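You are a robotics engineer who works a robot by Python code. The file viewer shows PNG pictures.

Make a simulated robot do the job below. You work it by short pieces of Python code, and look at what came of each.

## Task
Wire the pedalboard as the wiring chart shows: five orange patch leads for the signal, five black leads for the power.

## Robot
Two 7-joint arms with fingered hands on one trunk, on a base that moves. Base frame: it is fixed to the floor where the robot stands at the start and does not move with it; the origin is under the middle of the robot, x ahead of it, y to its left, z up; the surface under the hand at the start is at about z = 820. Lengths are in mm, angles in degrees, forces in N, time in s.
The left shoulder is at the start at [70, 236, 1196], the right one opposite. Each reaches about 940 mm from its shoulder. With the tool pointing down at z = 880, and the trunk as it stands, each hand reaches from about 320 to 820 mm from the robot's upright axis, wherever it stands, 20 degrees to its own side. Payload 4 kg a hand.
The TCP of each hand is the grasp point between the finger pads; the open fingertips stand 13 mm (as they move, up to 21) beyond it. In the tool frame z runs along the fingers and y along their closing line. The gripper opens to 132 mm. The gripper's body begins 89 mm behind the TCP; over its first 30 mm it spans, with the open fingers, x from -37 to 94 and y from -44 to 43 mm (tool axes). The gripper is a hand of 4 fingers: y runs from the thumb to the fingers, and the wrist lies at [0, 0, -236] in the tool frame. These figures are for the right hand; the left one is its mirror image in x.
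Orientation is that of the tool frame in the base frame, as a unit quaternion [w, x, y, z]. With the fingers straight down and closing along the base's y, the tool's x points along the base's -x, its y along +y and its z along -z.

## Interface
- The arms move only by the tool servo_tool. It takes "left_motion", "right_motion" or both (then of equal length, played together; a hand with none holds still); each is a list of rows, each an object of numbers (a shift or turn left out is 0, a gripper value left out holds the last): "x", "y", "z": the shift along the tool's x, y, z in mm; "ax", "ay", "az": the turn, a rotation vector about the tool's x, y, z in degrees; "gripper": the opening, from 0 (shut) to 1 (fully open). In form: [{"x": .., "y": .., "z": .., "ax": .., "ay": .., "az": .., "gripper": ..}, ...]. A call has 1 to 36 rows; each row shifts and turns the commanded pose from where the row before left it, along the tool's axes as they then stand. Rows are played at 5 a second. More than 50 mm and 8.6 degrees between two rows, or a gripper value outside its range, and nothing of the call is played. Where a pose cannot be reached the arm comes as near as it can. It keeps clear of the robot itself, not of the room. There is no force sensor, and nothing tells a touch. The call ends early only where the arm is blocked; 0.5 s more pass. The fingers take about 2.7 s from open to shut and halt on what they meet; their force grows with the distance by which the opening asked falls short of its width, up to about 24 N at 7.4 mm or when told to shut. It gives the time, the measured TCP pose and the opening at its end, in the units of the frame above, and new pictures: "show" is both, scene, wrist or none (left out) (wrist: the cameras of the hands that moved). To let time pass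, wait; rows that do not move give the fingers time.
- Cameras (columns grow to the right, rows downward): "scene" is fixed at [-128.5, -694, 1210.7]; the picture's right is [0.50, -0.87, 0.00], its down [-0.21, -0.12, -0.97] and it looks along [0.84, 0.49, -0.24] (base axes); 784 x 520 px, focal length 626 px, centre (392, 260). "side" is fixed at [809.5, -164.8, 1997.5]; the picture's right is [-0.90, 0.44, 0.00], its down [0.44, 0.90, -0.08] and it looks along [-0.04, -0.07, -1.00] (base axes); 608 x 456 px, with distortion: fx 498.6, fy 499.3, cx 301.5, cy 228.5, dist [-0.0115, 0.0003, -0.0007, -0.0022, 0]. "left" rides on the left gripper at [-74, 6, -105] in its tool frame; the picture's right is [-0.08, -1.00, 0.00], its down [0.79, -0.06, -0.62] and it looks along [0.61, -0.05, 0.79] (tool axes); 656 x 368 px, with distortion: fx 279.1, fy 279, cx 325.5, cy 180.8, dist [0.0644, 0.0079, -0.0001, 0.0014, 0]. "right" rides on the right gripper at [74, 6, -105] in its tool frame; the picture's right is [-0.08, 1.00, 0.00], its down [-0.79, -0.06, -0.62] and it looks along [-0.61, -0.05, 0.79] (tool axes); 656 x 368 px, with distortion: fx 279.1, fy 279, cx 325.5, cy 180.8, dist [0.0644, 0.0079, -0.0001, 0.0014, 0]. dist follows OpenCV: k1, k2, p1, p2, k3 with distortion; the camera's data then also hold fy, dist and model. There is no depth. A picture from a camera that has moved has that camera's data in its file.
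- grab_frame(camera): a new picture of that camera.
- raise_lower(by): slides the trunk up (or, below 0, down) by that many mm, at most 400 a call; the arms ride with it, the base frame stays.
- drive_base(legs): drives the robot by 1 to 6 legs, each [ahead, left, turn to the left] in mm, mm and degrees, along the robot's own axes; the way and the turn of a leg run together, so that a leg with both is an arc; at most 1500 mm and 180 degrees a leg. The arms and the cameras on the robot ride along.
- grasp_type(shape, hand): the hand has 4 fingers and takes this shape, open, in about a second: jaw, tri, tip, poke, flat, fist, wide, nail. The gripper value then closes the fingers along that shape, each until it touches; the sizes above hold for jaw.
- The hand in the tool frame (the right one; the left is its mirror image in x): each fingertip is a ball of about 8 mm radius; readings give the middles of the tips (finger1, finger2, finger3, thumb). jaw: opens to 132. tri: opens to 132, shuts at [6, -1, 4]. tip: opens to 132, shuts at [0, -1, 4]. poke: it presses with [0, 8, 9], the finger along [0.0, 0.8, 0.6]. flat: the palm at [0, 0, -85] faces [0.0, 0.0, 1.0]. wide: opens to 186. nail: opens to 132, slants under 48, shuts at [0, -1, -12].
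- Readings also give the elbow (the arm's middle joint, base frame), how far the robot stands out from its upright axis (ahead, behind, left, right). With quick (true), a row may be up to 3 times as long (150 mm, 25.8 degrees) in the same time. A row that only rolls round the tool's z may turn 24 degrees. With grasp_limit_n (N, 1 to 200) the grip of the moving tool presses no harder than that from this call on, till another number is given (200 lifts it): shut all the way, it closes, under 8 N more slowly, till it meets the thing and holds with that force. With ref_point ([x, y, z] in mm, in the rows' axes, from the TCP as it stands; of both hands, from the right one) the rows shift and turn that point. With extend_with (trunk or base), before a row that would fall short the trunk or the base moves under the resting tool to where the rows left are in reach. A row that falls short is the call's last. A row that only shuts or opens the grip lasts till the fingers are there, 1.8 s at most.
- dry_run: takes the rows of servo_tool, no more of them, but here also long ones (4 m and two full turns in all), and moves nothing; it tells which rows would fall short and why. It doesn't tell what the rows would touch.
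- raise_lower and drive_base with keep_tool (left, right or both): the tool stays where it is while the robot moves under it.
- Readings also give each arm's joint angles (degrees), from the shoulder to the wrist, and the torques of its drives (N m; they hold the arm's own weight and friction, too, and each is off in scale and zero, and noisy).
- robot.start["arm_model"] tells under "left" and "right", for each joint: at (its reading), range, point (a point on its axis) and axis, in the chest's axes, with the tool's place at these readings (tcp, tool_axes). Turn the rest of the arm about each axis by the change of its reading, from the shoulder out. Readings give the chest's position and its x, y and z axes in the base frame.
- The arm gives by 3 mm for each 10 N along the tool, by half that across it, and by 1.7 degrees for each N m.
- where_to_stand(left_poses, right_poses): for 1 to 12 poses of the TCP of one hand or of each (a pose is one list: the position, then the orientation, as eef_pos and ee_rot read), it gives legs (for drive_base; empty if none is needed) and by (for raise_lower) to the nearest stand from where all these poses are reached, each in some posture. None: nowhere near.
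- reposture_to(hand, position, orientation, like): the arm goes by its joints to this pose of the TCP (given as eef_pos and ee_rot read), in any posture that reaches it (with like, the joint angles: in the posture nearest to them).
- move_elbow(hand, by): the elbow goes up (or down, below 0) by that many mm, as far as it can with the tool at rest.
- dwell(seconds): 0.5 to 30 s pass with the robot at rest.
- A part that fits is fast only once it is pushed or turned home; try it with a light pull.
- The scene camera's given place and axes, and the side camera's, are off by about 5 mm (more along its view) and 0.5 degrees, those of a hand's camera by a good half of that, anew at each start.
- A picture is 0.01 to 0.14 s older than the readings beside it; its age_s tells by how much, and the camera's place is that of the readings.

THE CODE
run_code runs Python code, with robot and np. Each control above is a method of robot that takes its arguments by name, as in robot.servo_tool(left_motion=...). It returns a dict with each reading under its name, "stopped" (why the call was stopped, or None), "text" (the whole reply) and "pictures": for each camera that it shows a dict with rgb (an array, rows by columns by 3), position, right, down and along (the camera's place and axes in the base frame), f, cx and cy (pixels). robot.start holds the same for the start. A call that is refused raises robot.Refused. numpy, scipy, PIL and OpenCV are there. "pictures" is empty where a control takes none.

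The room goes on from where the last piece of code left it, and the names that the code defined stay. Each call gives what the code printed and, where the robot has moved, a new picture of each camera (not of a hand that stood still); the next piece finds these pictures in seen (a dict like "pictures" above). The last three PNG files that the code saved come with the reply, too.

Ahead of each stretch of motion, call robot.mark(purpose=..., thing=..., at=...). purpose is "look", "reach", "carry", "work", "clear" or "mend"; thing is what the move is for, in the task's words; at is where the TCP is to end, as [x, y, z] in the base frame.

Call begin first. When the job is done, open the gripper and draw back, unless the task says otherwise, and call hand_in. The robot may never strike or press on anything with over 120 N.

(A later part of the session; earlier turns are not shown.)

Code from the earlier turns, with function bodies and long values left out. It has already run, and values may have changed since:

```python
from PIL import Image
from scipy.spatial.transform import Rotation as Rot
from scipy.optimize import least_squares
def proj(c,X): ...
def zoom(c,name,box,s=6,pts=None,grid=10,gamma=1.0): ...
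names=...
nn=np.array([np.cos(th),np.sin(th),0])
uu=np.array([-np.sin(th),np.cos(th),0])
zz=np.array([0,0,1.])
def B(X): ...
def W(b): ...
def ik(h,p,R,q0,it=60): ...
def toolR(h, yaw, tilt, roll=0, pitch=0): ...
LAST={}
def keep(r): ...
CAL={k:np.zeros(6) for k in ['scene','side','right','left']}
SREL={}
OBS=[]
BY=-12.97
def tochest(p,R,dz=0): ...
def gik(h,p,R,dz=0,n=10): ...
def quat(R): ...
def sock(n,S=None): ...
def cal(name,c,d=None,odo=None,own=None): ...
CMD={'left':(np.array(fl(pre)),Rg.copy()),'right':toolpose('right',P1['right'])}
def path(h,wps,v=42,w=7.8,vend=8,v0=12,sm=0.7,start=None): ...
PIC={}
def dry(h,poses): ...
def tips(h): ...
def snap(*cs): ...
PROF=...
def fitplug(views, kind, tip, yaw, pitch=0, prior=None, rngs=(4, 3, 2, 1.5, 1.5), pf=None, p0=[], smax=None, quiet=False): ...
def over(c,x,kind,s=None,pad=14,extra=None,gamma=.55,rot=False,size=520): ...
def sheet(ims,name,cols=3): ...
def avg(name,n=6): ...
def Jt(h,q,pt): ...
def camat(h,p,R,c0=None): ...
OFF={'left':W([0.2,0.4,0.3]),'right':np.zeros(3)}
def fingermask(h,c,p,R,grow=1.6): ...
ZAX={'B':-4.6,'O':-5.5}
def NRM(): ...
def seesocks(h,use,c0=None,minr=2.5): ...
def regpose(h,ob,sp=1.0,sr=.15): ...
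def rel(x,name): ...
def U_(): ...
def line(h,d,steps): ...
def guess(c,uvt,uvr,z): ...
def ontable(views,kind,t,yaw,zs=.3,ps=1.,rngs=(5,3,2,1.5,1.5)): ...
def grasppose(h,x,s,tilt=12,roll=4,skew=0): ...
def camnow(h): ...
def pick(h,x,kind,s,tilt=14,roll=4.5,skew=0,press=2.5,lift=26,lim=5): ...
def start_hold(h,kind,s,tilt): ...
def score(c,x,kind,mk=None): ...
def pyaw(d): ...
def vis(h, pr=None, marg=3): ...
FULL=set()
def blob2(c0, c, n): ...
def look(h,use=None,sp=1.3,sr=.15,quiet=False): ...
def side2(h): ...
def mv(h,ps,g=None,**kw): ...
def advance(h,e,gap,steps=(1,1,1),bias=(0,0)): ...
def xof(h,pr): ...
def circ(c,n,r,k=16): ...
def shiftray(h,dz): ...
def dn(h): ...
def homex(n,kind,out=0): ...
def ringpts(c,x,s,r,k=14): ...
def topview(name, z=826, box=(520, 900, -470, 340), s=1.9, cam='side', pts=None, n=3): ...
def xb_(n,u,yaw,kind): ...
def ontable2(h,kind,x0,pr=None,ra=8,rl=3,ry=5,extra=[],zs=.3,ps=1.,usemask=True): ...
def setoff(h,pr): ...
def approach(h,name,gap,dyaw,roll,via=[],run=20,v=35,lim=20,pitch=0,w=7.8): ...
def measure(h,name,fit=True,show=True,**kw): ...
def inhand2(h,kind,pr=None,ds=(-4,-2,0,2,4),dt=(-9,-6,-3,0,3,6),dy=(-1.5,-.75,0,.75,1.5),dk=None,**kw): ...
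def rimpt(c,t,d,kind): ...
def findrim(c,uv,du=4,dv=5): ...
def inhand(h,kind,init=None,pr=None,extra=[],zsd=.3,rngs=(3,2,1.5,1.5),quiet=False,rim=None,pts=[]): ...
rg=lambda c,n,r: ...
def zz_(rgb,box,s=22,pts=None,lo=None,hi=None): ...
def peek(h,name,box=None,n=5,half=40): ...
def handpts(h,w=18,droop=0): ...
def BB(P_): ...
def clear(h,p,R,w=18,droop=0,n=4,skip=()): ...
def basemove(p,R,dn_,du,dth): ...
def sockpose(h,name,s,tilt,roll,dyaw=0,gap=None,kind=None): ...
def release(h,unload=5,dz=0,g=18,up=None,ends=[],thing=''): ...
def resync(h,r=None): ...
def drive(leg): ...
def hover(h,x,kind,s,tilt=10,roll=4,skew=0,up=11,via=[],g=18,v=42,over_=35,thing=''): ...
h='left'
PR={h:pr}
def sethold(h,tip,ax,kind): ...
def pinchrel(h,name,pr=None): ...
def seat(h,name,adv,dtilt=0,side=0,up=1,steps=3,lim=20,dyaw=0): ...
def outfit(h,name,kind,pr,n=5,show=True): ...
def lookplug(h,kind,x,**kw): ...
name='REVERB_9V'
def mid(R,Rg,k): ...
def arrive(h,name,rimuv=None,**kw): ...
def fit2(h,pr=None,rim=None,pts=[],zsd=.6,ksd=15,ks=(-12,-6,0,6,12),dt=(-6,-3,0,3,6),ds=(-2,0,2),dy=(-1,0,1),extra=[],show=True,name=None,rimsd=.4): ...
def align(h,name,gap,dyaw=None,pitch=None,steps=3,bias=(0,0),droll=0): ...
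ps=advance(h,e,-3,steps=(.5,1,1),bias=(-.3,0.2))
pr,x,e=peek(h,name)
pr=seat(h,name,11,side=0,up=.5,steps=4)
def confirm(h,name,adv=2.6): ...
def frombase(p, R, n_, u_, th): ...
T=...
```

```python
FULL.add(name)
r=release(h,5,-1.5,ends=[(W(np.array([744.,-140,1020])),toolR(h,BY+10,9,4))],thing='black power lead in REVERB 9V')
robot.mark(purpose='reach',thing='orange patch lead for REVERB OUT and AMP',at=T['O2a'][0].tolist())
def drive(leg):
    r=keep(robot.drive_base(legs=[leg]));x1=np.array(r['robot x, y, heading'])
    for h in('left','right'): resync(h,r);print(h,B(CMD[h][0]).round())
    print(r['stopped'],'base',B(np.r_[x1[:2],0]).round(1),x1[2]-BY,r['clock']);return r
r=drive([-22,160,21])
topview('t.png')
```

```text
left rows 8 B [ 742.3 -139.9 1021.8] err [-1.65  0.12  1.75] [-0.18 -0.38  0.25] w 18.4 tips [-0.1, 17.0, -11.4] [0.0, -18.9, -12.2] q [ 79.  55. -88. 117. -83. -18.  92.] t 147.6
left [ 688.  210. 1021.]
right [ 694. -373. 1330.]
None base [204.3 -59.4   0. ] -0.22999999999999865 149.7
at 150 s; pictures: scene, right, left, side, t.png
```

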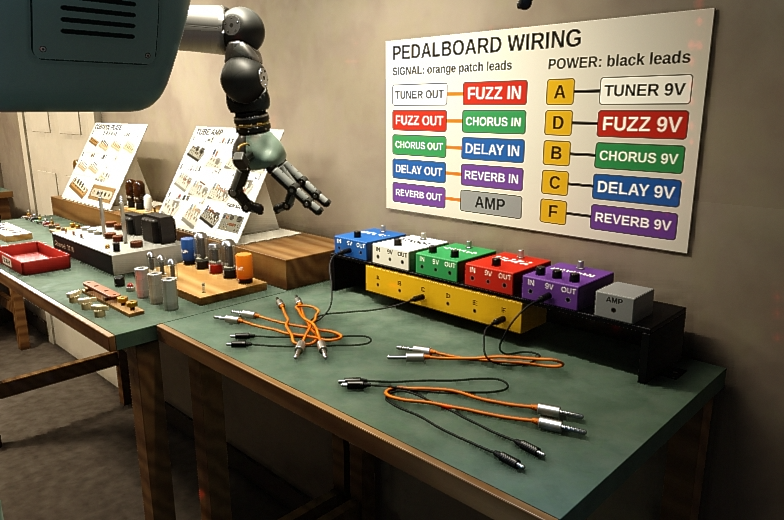

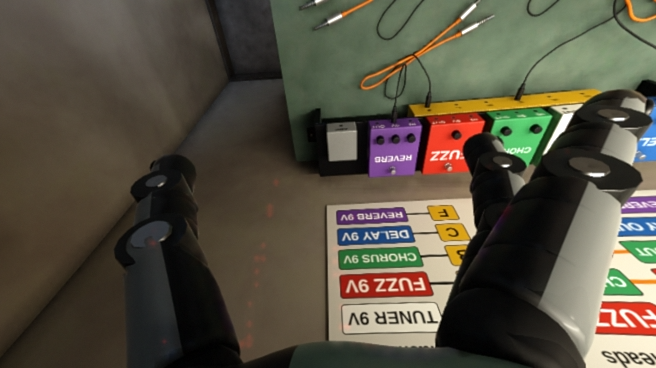

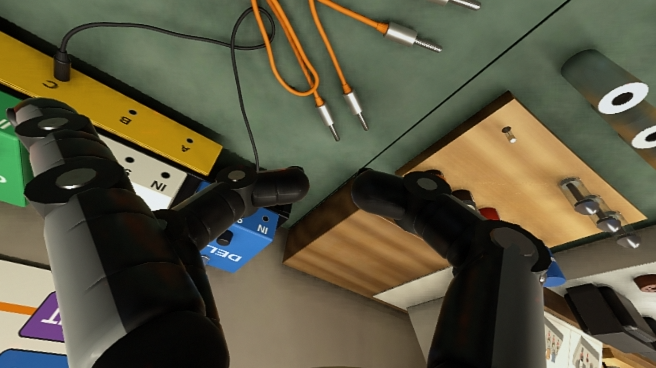

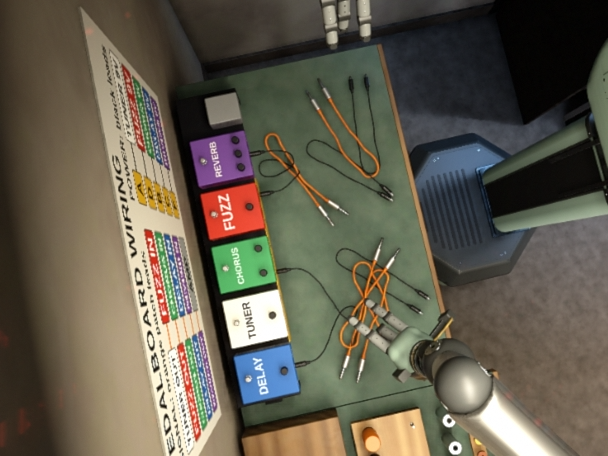

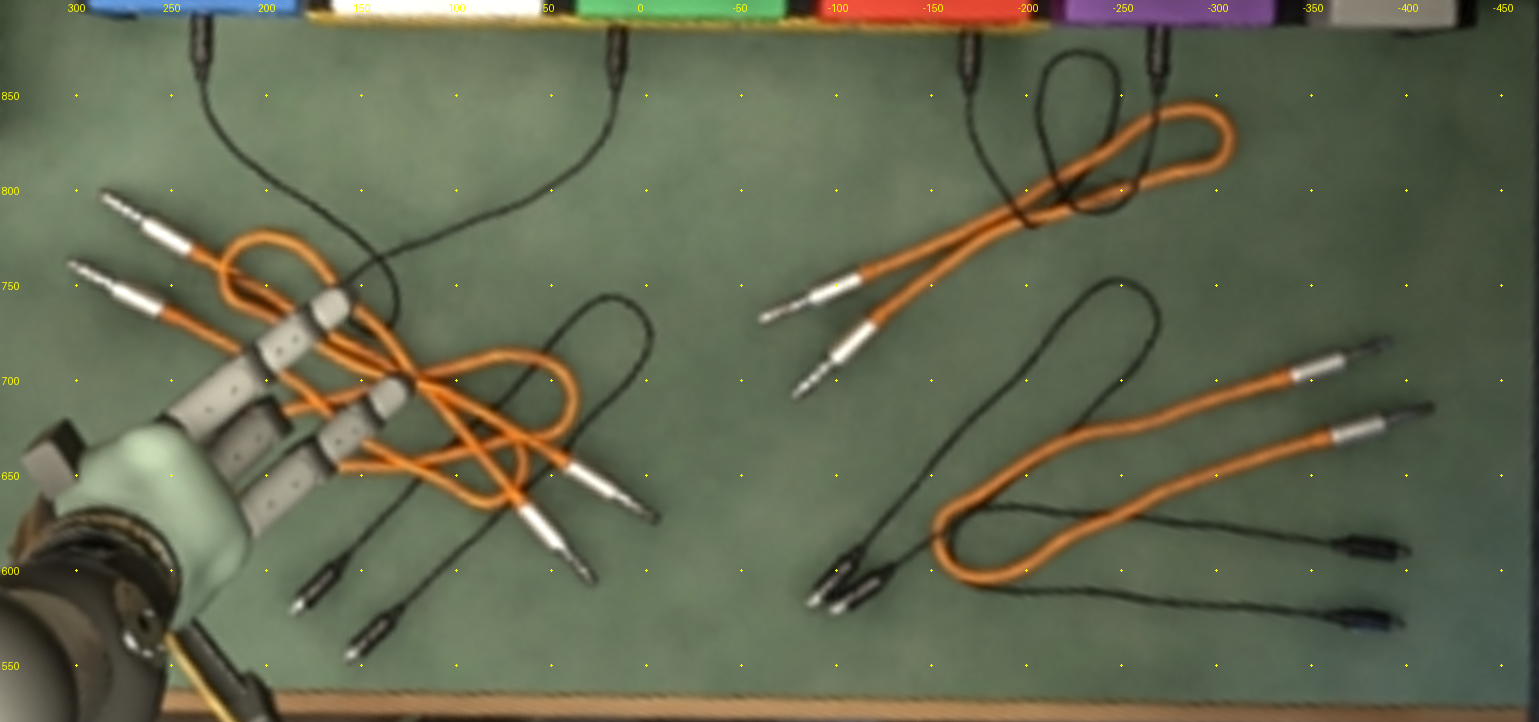

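```python
h='right'
pw=W(np.array([712.,-335,985]));Rw=toolR(h,BY-28,14,4)
q,e,a,mg=ik(h,*tochest(pw,Rw,0),[39,24,-61,78,-32,-55,-1],80);print(q.round(),e,mg)
robot.mark(purpose='reach',thing='orange patch lead for REVERB OUT and AMP',at=T['O2b'][0].tolist())
r=keep(robot.grasp_type(shape='nail',hand='right'))
r=keep(robot.reposture_to(hand='right',position=pw.tolist(),orientation=list(map(float,quat(Rw))),like=q.tolist()))
print(r['stopped'],r['right_joint angles'],B(np.array(r['right_eef_pos'])),r['clock'])
CMD[h]=(pw,Rw);OFF[h]=np.zeros(3)
```

```text
[   5.    1.    5.  117.   -4. -108.  -63.] 0.0026559552141447898 7.238789139451669
None [5.0, 0.6, 5.2, 117.4, -5.4, -108.0, -61.9] [ 712.6458248  -334.89716092  983.        ] 157.6
at 158 s; pictures: scene, right, side
```

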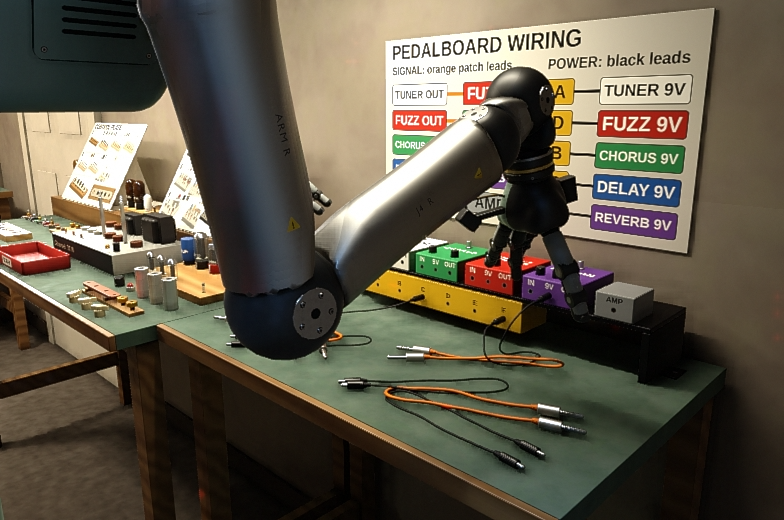

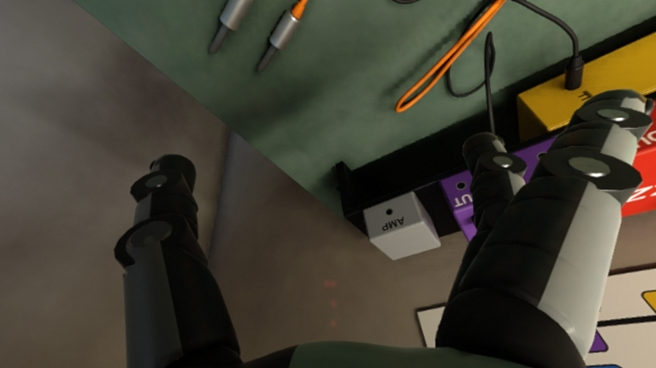

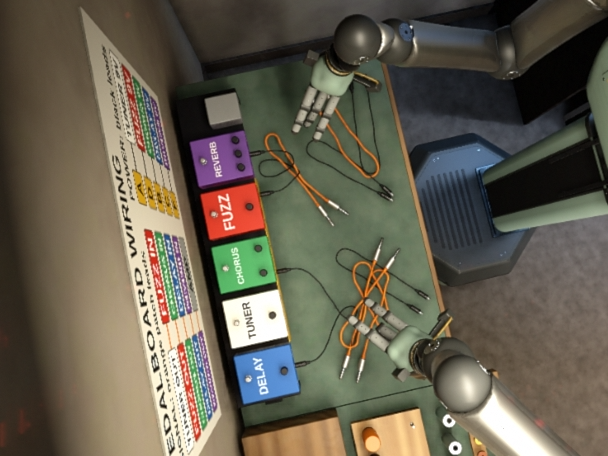

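```python
print([(o[0],o[2]) for o in OBS if o[0]=='right'],CAL['right'],CAL['left'])
snap(h);c0=PIC[h];c0['rgb']=avg(h,4)['rgb']
c=cal(h,c0);ob=[blob2(c0,c,n) for n in('AMP','REVERB_OUT')];print(ob)
cs=cal('scene',avg('scene',4));cd=cal('side',avg('side',4))
zoom(c,'a.png',[190,0,330,90],9,gamma=.6)
zoom(cs,'b.png',[520,395,600,445],14,gamma=.7)
```

```text
[('right', 'AMP'), ('right', 'REVERB_OUT'), ('right', 'REVERB_9V'), ('right', 'REVERB_IN'), ('right', 'FUZZ_OUT'), ('right', 'FUZZ_9V'), ('right', 'FUZZ_IN'), ('right', 'CHORUS_OUT'), ('right', 'CHORUS_9V'), ('right', 'CHORUS_IN'), ('right', 'TUNER_OUT'), ('right', 'F'), ('right', 'E'), ('right', 'D'), ('right', 'C'), ('right', 'B'), ('right', 'F'), ('right', 'E'), ('right', 'D'), ('right', 'C'), ('right', 'B'), ('right', 'AMP'), ('right', 'REVERB_OUT'), ('right', 'REVERB_9V'), ('right', 'REVERB_IN'), ('right', 'FUZZ_IN'), ('right', 'CHORUS_OUT'), ('right', 'O1a0'), ('right', 'O1a1'), ('right', 'O1b0'), ('right', 'O1b1'), ('right', 'O2a0'), ('right', 'O2a1'), ('right', 'O2b0'), ('right', 'O2b1'), ('right', 'O3a0'), ('right', 'O3a1'), ('right', 'O3b0'), ('right', 'O3b1'), ('right', 'O5a0'), ('right', 'O5a1'), ('right', 'O5b0'), ('right', 'O5b1'), ('right', 'B2a0'), ('right', 'B2a1'), ('right', 'B2b0'), ('right', 'B2b1'), ('right', 'B3a0'), ('right', 'B3a1'), ('right', 'B3b0'), ('right', 'B3b1'), ('right', 'B4a0'), ('right', 'B4a1'), ('right', 'B4b0'), ('right', 'B4b1'), ('right', 'B5a0'), ('right', 'B5a1'), ('right', 'B5b0'), ('right', 'B5b1'), ('right', 'O1a0'), ('right', 'O1a1'), ('right', 'O1b1'), ('right', 'O2a0'), ('right', 'O2a1'), ('right', 'O2b0'), ('right', 'B1a0'), ('right', 'B1a1'), ('right', 'B1b0'), ('right', 'B1b1'), ('right', 'B4a0'), ('right', 'B4a1'), ('right', 'B4b0'), ('right', 'B4b1')] [ 1.43564668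  1.01998993 -2.5843634  -0.01646748 -0.29635008 -0.33339779] [-1.40704899 -0.74695668 -3.34346676 -0.02269324 -0.11158452 -0.11284311]
[('AMP', array([388.8113136 , 211.44703365]), array([-2.6, -0.1]), 0.0357218241509402), ('REVERB_OUT', array([460.62188948, 185.14444389]), array([-3.7,  0. ]), 0.06561239366129856)]
at 158 s; pictures: a.png, b.png
```

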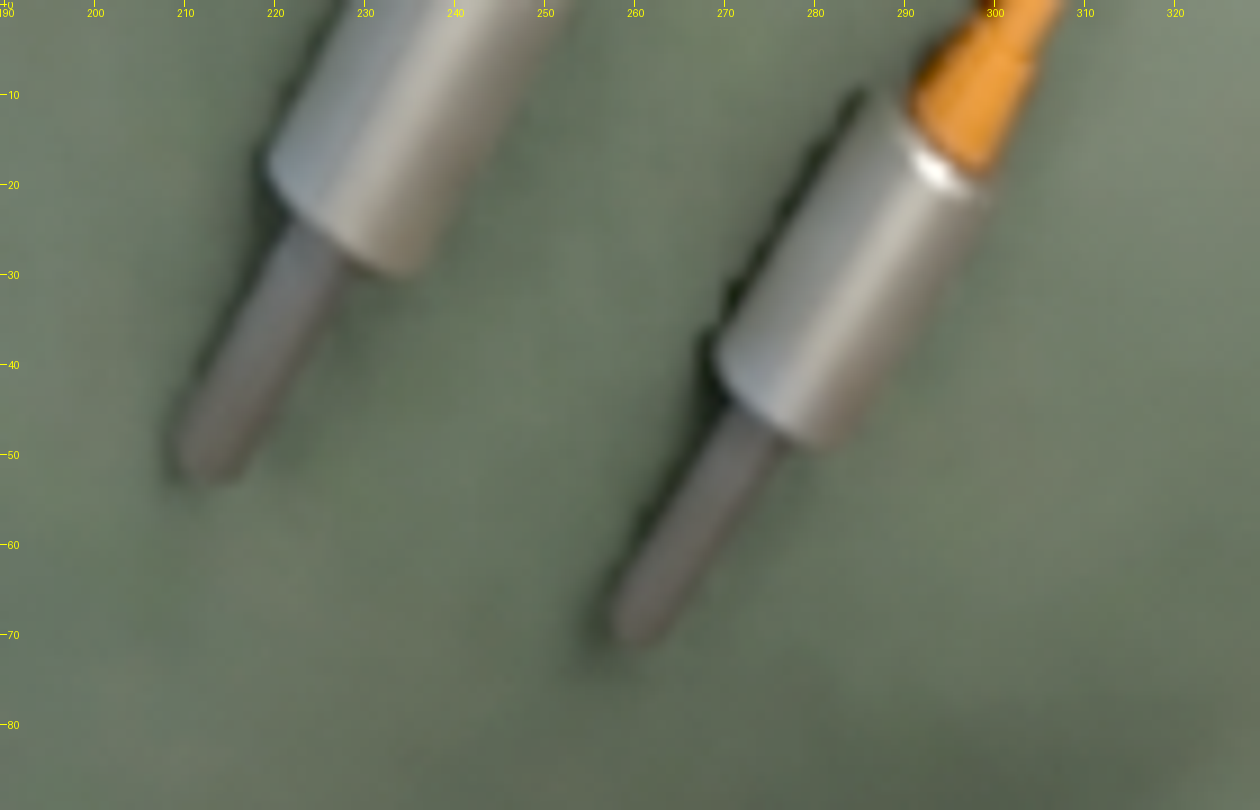

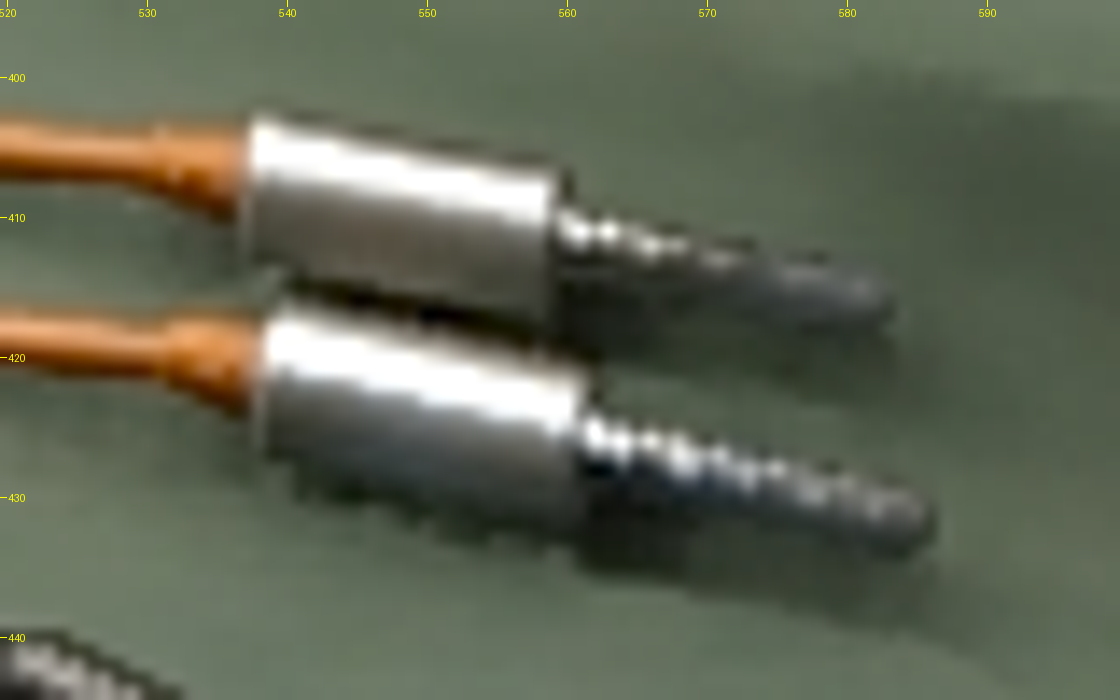

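```python
snap('left');cl=cal('left',PIC['left']);obl=[blob2(PIC['left'],cl,n) for n in names if n not in FULL];obl=[o for o in obl if o];print([(o[0],o[2],round(o[3],2)) for o in obl])
def regshift(hh,c0,ob):
    X=np.array([sock(o[0]) for o in ob]);U=np.array([o[1] for o in ob]);c=cal(hh,c0)
    f=lambda d:np.r_[((proj(c,X-d)-U)/.2).ravel(),d/3]
    s=least_squares(f,np.zeros(3));return B(s.x).round(2),(proj(c,X-s.x)-U).round(1).tolist()
print('left',regshift('left',PIC['left'],obl));print('right',regshift('right',c0,ob))
ch=cal('right',seen['right']) if False else None
```

```text
[('DELAY_IN', array([1.8, 0.2]), 0.09), ('TUNER_IN', array([1.9, 0.4]), 0.04), ('TUNER_9V', array([2. , 0.5]), 0.05), ('A', array([1.6, 0.2]), 0.04), ('B', array([1.8, 0.5]), 0.04)]
left (array([ 1.13, -1.75, -0.3 ]), [[-0.1, 0.2], [-0.0, -0.0], [0.0, -0.1], [0.0, 0.1], [0.1, -0.1]])
right (array([-0.28,  2.75,  1.46]), [[-0.0, -0.0], [0.0, 0.0]])
at 158 s; pictures: none, as the robot has not moved
```

```python
ZAX['O']=-8.6
x=xb_(719.5,-391,-73,'O')
x0=fitplug([(cs,1,None),(cd,1,None)],'O',x[:3],x[3],0,prior=lambda t,d,x:[x[4]/1.,((t-43*d)[2]-827.9)/.3],rngs=(2.5,1.5));print(B(x0[:3]),x0[3]-BY)
sheet([over(cs,x0,'O',size=600,pad=6),over(cd,x0,'O',size=600,pad=6)],'b.png')
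tp,Rg=grasppose(h,x,61,4,3,-6)
ps=path(h,[(tp+45*zz,Rg),(tp+11*zz,Rg)]);rr=dry(h,ps)
```

```text
fit tip [ 720.  -390.5  827.5] yaw -71.0 pitch -0.3 [] sd [1.  0.6 0.5 1.4 0.7] [(92, 0.33), (43, 0.53)]
[ 720.02029494 -390.52691724  827.54490188] -71.02936091694403
dry 10 every row is in reach
right fingertips at the last pose, as now bent (base frame): [[714.0, -462.0, 847.0], [685.0, -485.0, 830.0], [712.0, -508.0, 850.0], [535.0, -480.0, 824.0]]
at 158 s; pictures: scene, side, b.png
```

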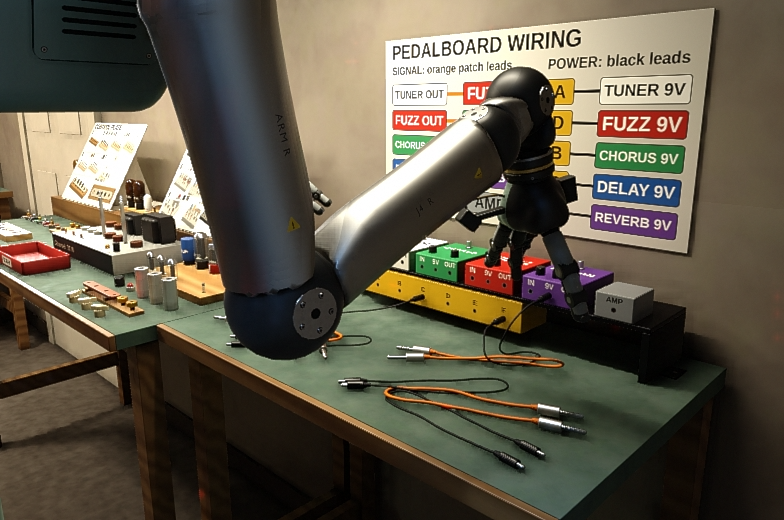

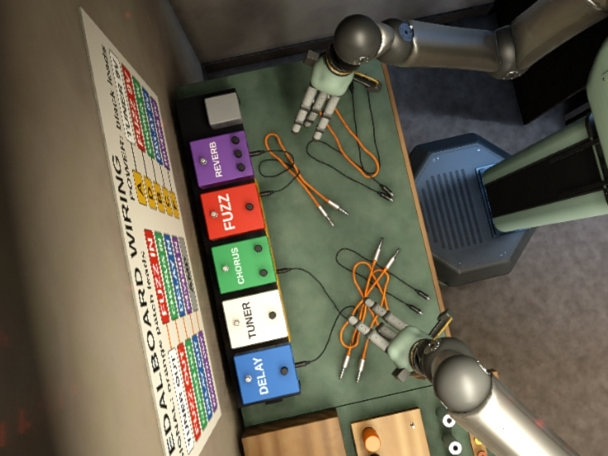

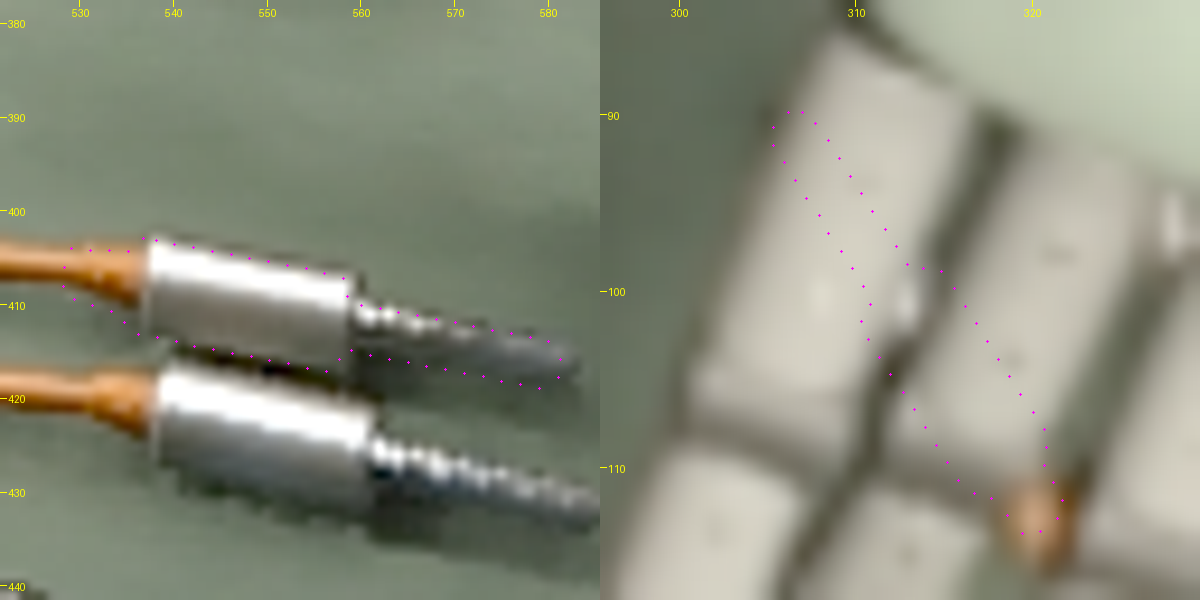

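```python
x=xb_(720,-391,-72,'O');RPICS=[(c0,ob)]
tp,Rg=grasppose(h,x,61,4,3,-6);tp=tp-[0,0,1.5]-2*uu
robot.mark(purpose='reach',thing='orange patch lead for REVERB OUT',at=tp.tolist())
ps=path(h,[(tp+60*zz,Rg),(tp+15*zz,Rg)],v=20,w=5,vend=6);print(len(ps))
r=mv(h,ps,21)
x1=lookplug(h,'O',x)
```

```text
14
right rows 14 B [ 700.6 -335.4  835. ] err [-2.16 -0.16  1.07] [-0.06 -0.05 -0.05] w 20.5 tips [0.0, 18.3, -10.7] [-0.2, -21.4, -11.9] q [  4.   4.  -2.  95.  11. -95. -21.] t 160.9
 no sockets seen
fit tip [ 723.2 -393.9  827.4] yaw -71.2 pitch -0.7 [] sd [0.2 0.5 0.6 0.3 0.9] [(156, 0.3)]
[ 723.2 -393.9  827.4] -71.2 shift [ 3.2 -2.9 -0.5]
at 161 s; pictures: scene, right, side, a.png
```

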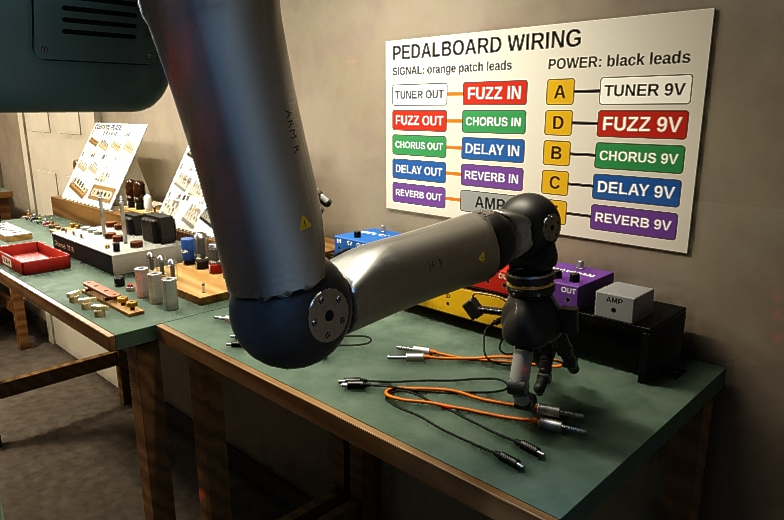

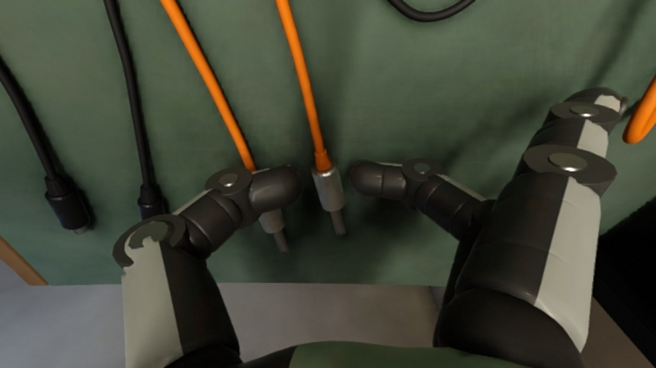

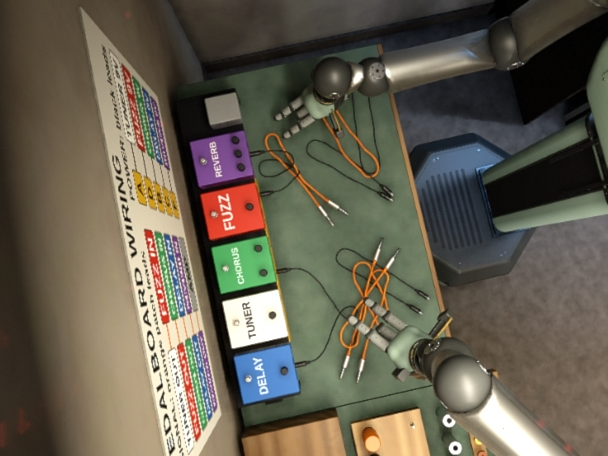

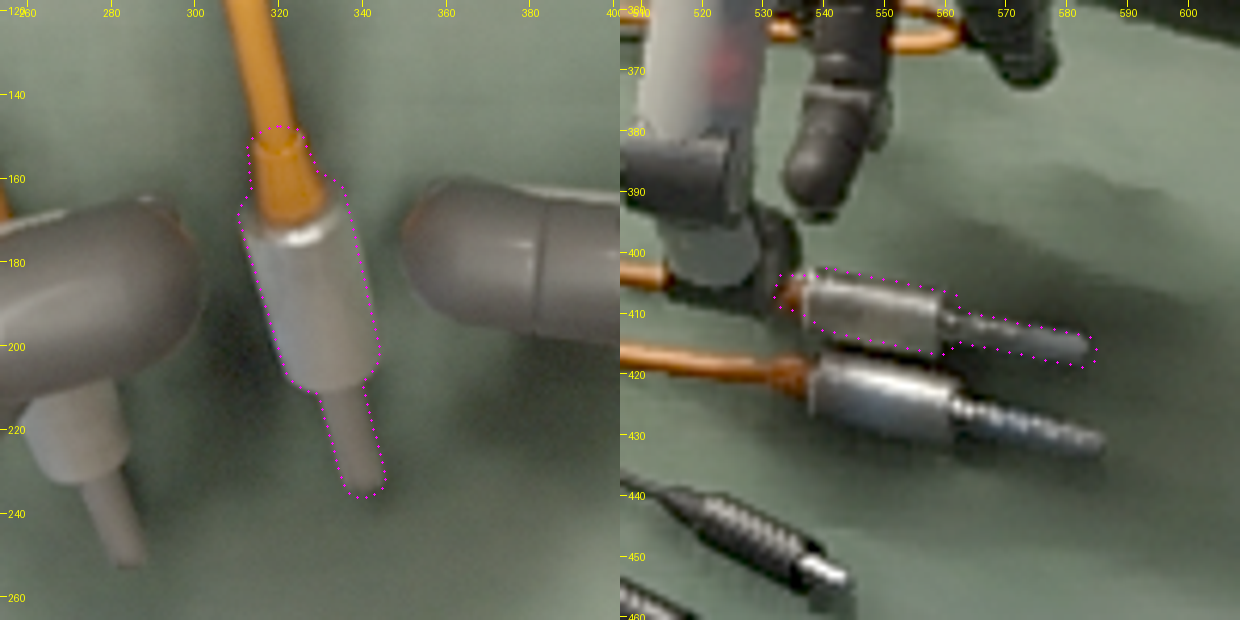

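```python
I3=(np.zeros(3),np.eye(3));AL=avg('left',4);AR=avg('right',4)
cl=camat('left',*I3);cr=camat('right',*I3)
print(tips('left'),tips('right'))
for hh,c in(('left',cl),('right',cr)): print(hh,c['position'].round(1),proj(c,tips(hh)).round(1).tolist())
L=Image.fromarray((255*(AL['rgb']/255.)**.5).astype(np.uint8)).transpose(Image.FLIP_LEFT_RIGHT).crop((4,0,660,368))
Rr_=Image.fromarray((255*(AR['rgb']/255.)**.5).astype(np.uint8))
sheet([zoom(np.array(L),None,[100,90,656,368],2.6,grid=20),zoom(np.array(Rr_),None,[100,90,656,368],2.6,grid=20)],'a.png',1)
```

```text
[[-23.4 101.3 -10.9]
 [ -0.1  17.  -11.4]
 [ 23.2 101.9 -10.9]
 [  0.  -18.9 -12.2]] [[ 22.5  97.1  -8. ]
 [  0.   18.3 -10.7]
 [-23.   98.2  -8.2]
 [ -0.2 -21.4 -11.9]]
left [ -76.7    7.5 -107.2] [[46.4, 115.3], [289.9, 182.1], [102.6, 210.6], [371.5, 188.1]]
right [  74.9    7.4 -107.7] [[582.4, 108.1], [362.0, 176.8], [535.1, 201.2], [271.7, 184.8]]
at 161 s; pictures: a.png
```

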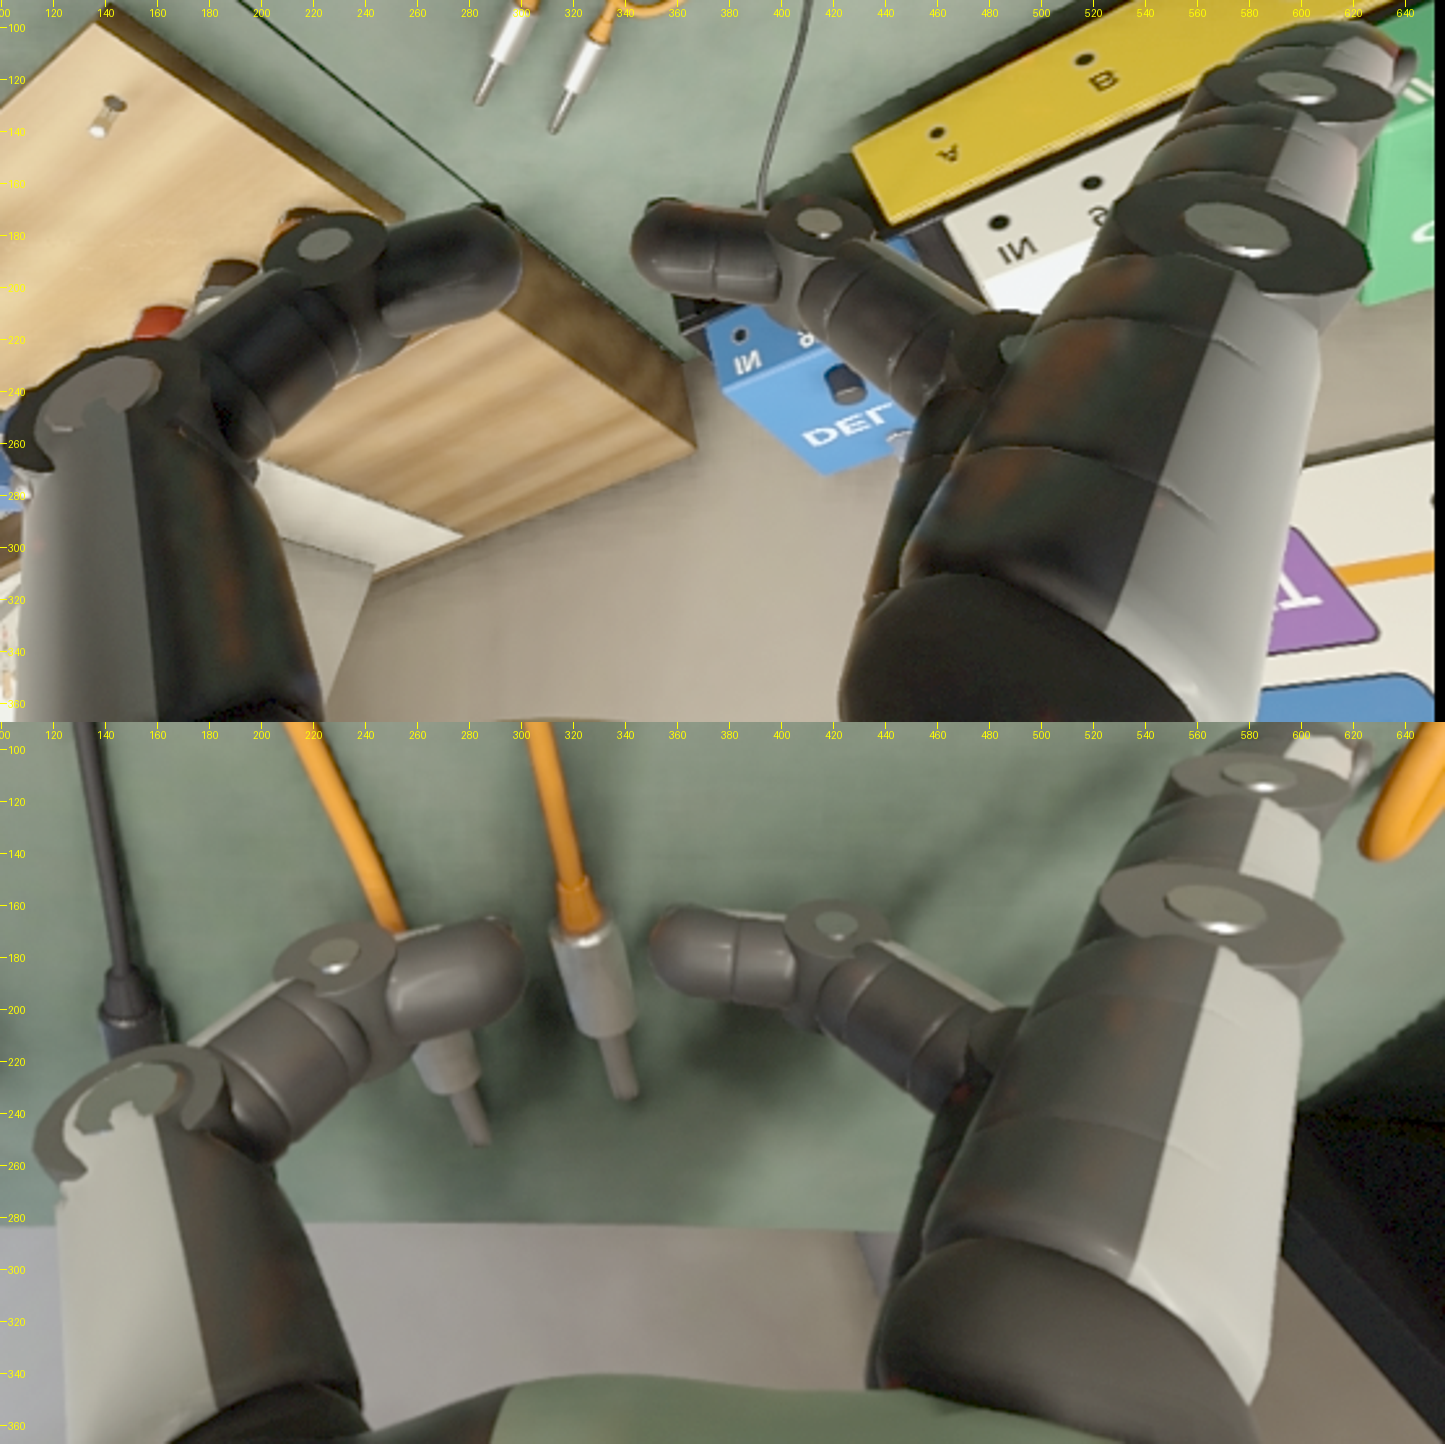

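```python
grp={}
for o in OBS:
    if o[0]=='right' and o[2] in SREL: grp.setdefault(id(o[1]),(o[1],[]))[1].append((o[2],o[3]))
GR=[(c_,ob_) for c_,ob_ in grp.values()]+[(c_,[(o[0],o[1]) for o in ob_]) for c_,ob_ in RPICS]
TR=tips('right')[[1,3]].copy();UB=np.array([[368.5,175.1],[282.5,182.1]])
def calright(GR,verbose=True):
    def f(x):
        CAL['right']=x[:6];o=[x[:6]/[2.5,2.5,3,.4,.4,.3]]
        o.append(((proj(camat('right',*I3),TR)-UB).mean(0))/.8)
        for i,(c_,ob_) in enumerate(GR):
            own=x[6+6*i:12+6*i];c=cal('right',c_,own=own)
            o+=[((proj(c,np.array([sock(n) for n,_ in ob_]))-np.array([u for _,u in ob_]))/.3).ravel(),own/[1.5,1.5,1.5,.15,.15,.15]]
        return np.concatenate(o)
    s=least_squares(f,np.r_[CAL['right'],np.zeros(6*len(GR))]);f(s.x);CAL['right']=s.x[:6].copy()
    print(CAL['right'].round(2),s.x[6:].reshape(-1,6).round(2),s.cost,proj(camat('right',*I3),TR)-UB)
calright(GR)
PIC[h]=avg(h,3);x1=lookplug(h,'O',x)
```

```text
[-2.4   1.88 -2.3  -0.04 -0.53 -0.3 ] [[ 1.37 -0.41  0.08 -0.03 -0.03 -0.01]
 [ 1.72 -0.6   0.96  0.01  0.   -0.07]
 [ 3.8  -0.56 -1.69 -0.03 -0.22  0.01]] 11.993001099005303 [[ 1.32744788 -0.20787038]
 [-3.24543647  0.77574682]]
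 no sockets seen
fit tip [ 720.2 -395.2  827.3] yaw -71.0 pitch -0.9 [] sd [0.2 0.4 0.6 0.2 0.9] [(161, 0.34)]
[ 720.2 -395.2  827.3] -71.0 shift [ 0.2 -4.2 -0.6]
at 161 s; pictures: a.png
```

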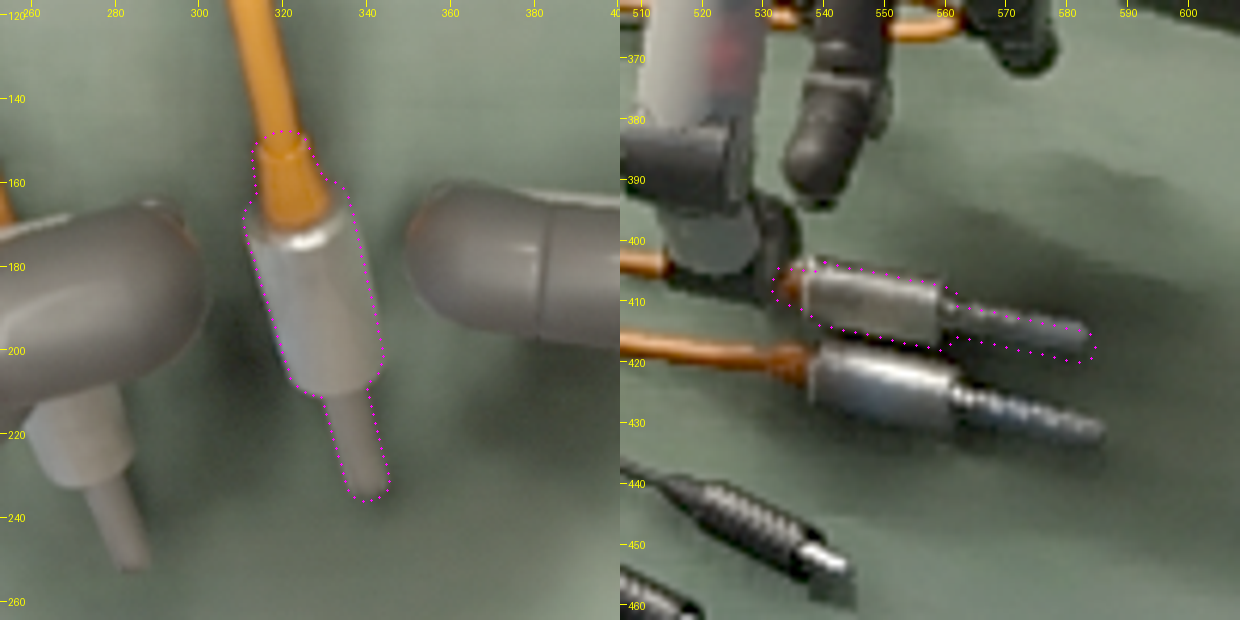

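```python
PROF['O']=[(0,1.0),(.6,1.9),(1.5,2.7),(3,3.1),(29,3.1),(29,6.0),(29.6,6.5),(56.4,6.5),(57,6.0),(57,4.5),(66,3.2)]
x1,c=ontable2(h,'O',x1,ra=2,rl=1,ry=1)
tp,Rg,A1,A2=pick(h,x1,'O',61,tilt=4,roll=3.5,skew=-4,press=2.2,lim=12)
sheet([zoom(A,None,[255,125,395,265],5,gamma=.6) for A in(A1,A2)],'a.png')
print(LAST['right_fingertips'])
```

```text
fit tip [ 720.2 -395.3  826.9] yaw -71.2 pitch -1.6 [] sd [0.1 0.4 0.5 0.2 0.7] [(159, 0.26)]
right rows 4 B [ 701.  -337.7  820.1] err [-1.16 -0.06  2.71] [-0.11 -0.2  -0.05] w 20.3 tips [0.0, 18.3, -10.7] [0.9, -20.3, -12.5] q [  3.   3.  -0.  93.   9. -91. -24.] t 162.2
[14.85, 1.86, -0.08, 5.59, 0.03, 0.17, 0.15]
right rows 1 B [ 700.7 -338.1  819.7] err [-1.42 -0.38  2.37] [-0.08 -0.21 -0.09] w 2.2 tips [-0.3, 5.7, -11.9] [0.2, -11.6, -13.2] q [  3.   3.  -0.  93.   9. -91. -24.] t 163.7
[[22.9, 95.1, -5.7], [-0.3, 5.7, -11.9], [-22.7, 95.8, -5.4], [0.2, -11.6, -13.2]]
at 164 s; pictures: scene, right, side, a.png
```

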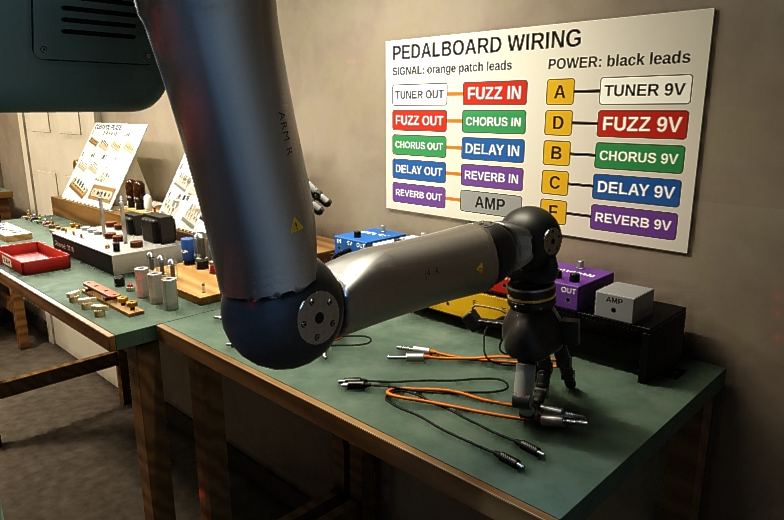

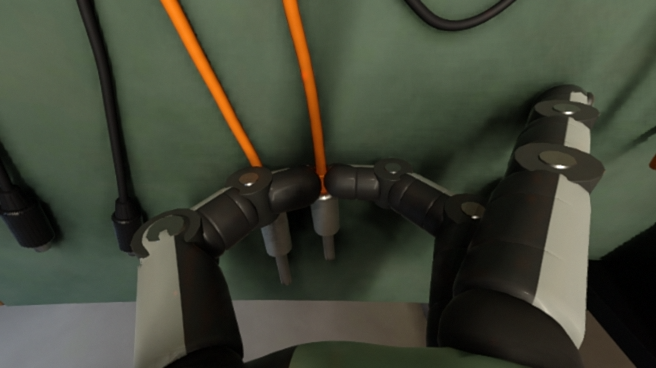

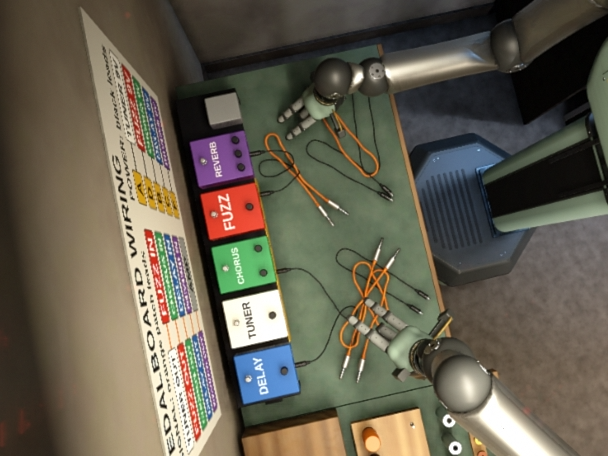

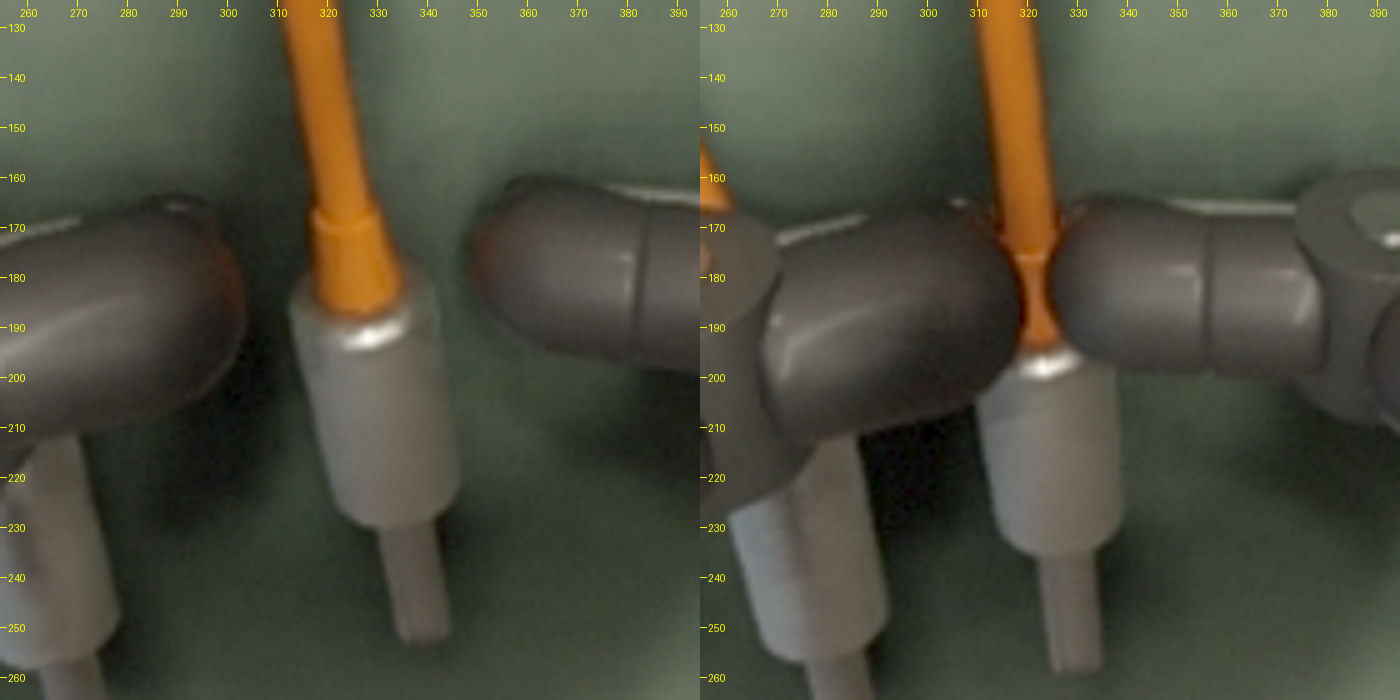

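```python
name='REVERB_OUT';p,R=CMD[h]
robot.mark(purpose='carry',thing='orange patch lead to REVERB OUT',at=sockpose(h,name,64,4,35,gap=15)[0].tolist())
r=mv(h,path(h,[(p+32*zz+3*nn,R)],v=14,v0=6,vend=8))
start_hold(h,'O',64,3);OFF[h]=W(np.array([0,3.5,0.]));PR[h]=(CMD[h][0]+OFF[h],CMD[h][1])
cc=cal('scene',avg('scene',4));x=xof(h,PR[h]);c=camat(h,*PR[h])
sheet([over(c,x,'O',size=700,pad=14,gamma=.6),over(cc,x,'O',size=700,pad=10)],'a.png')
```

```text
right rows 4 B [ 705.4 -338.1  851.1] err [ 0.19 -0.44  1.77] [-0.03 -0.39 -0.12] w 0.0 tips [0.1, 6.2, -10.7] [0.2, -11.6, -13.2] q [  4.   4.  -1.  97.   9. -96. -23.] t 165.3
at 165 s; pictures: scene, right, side, a.png
```

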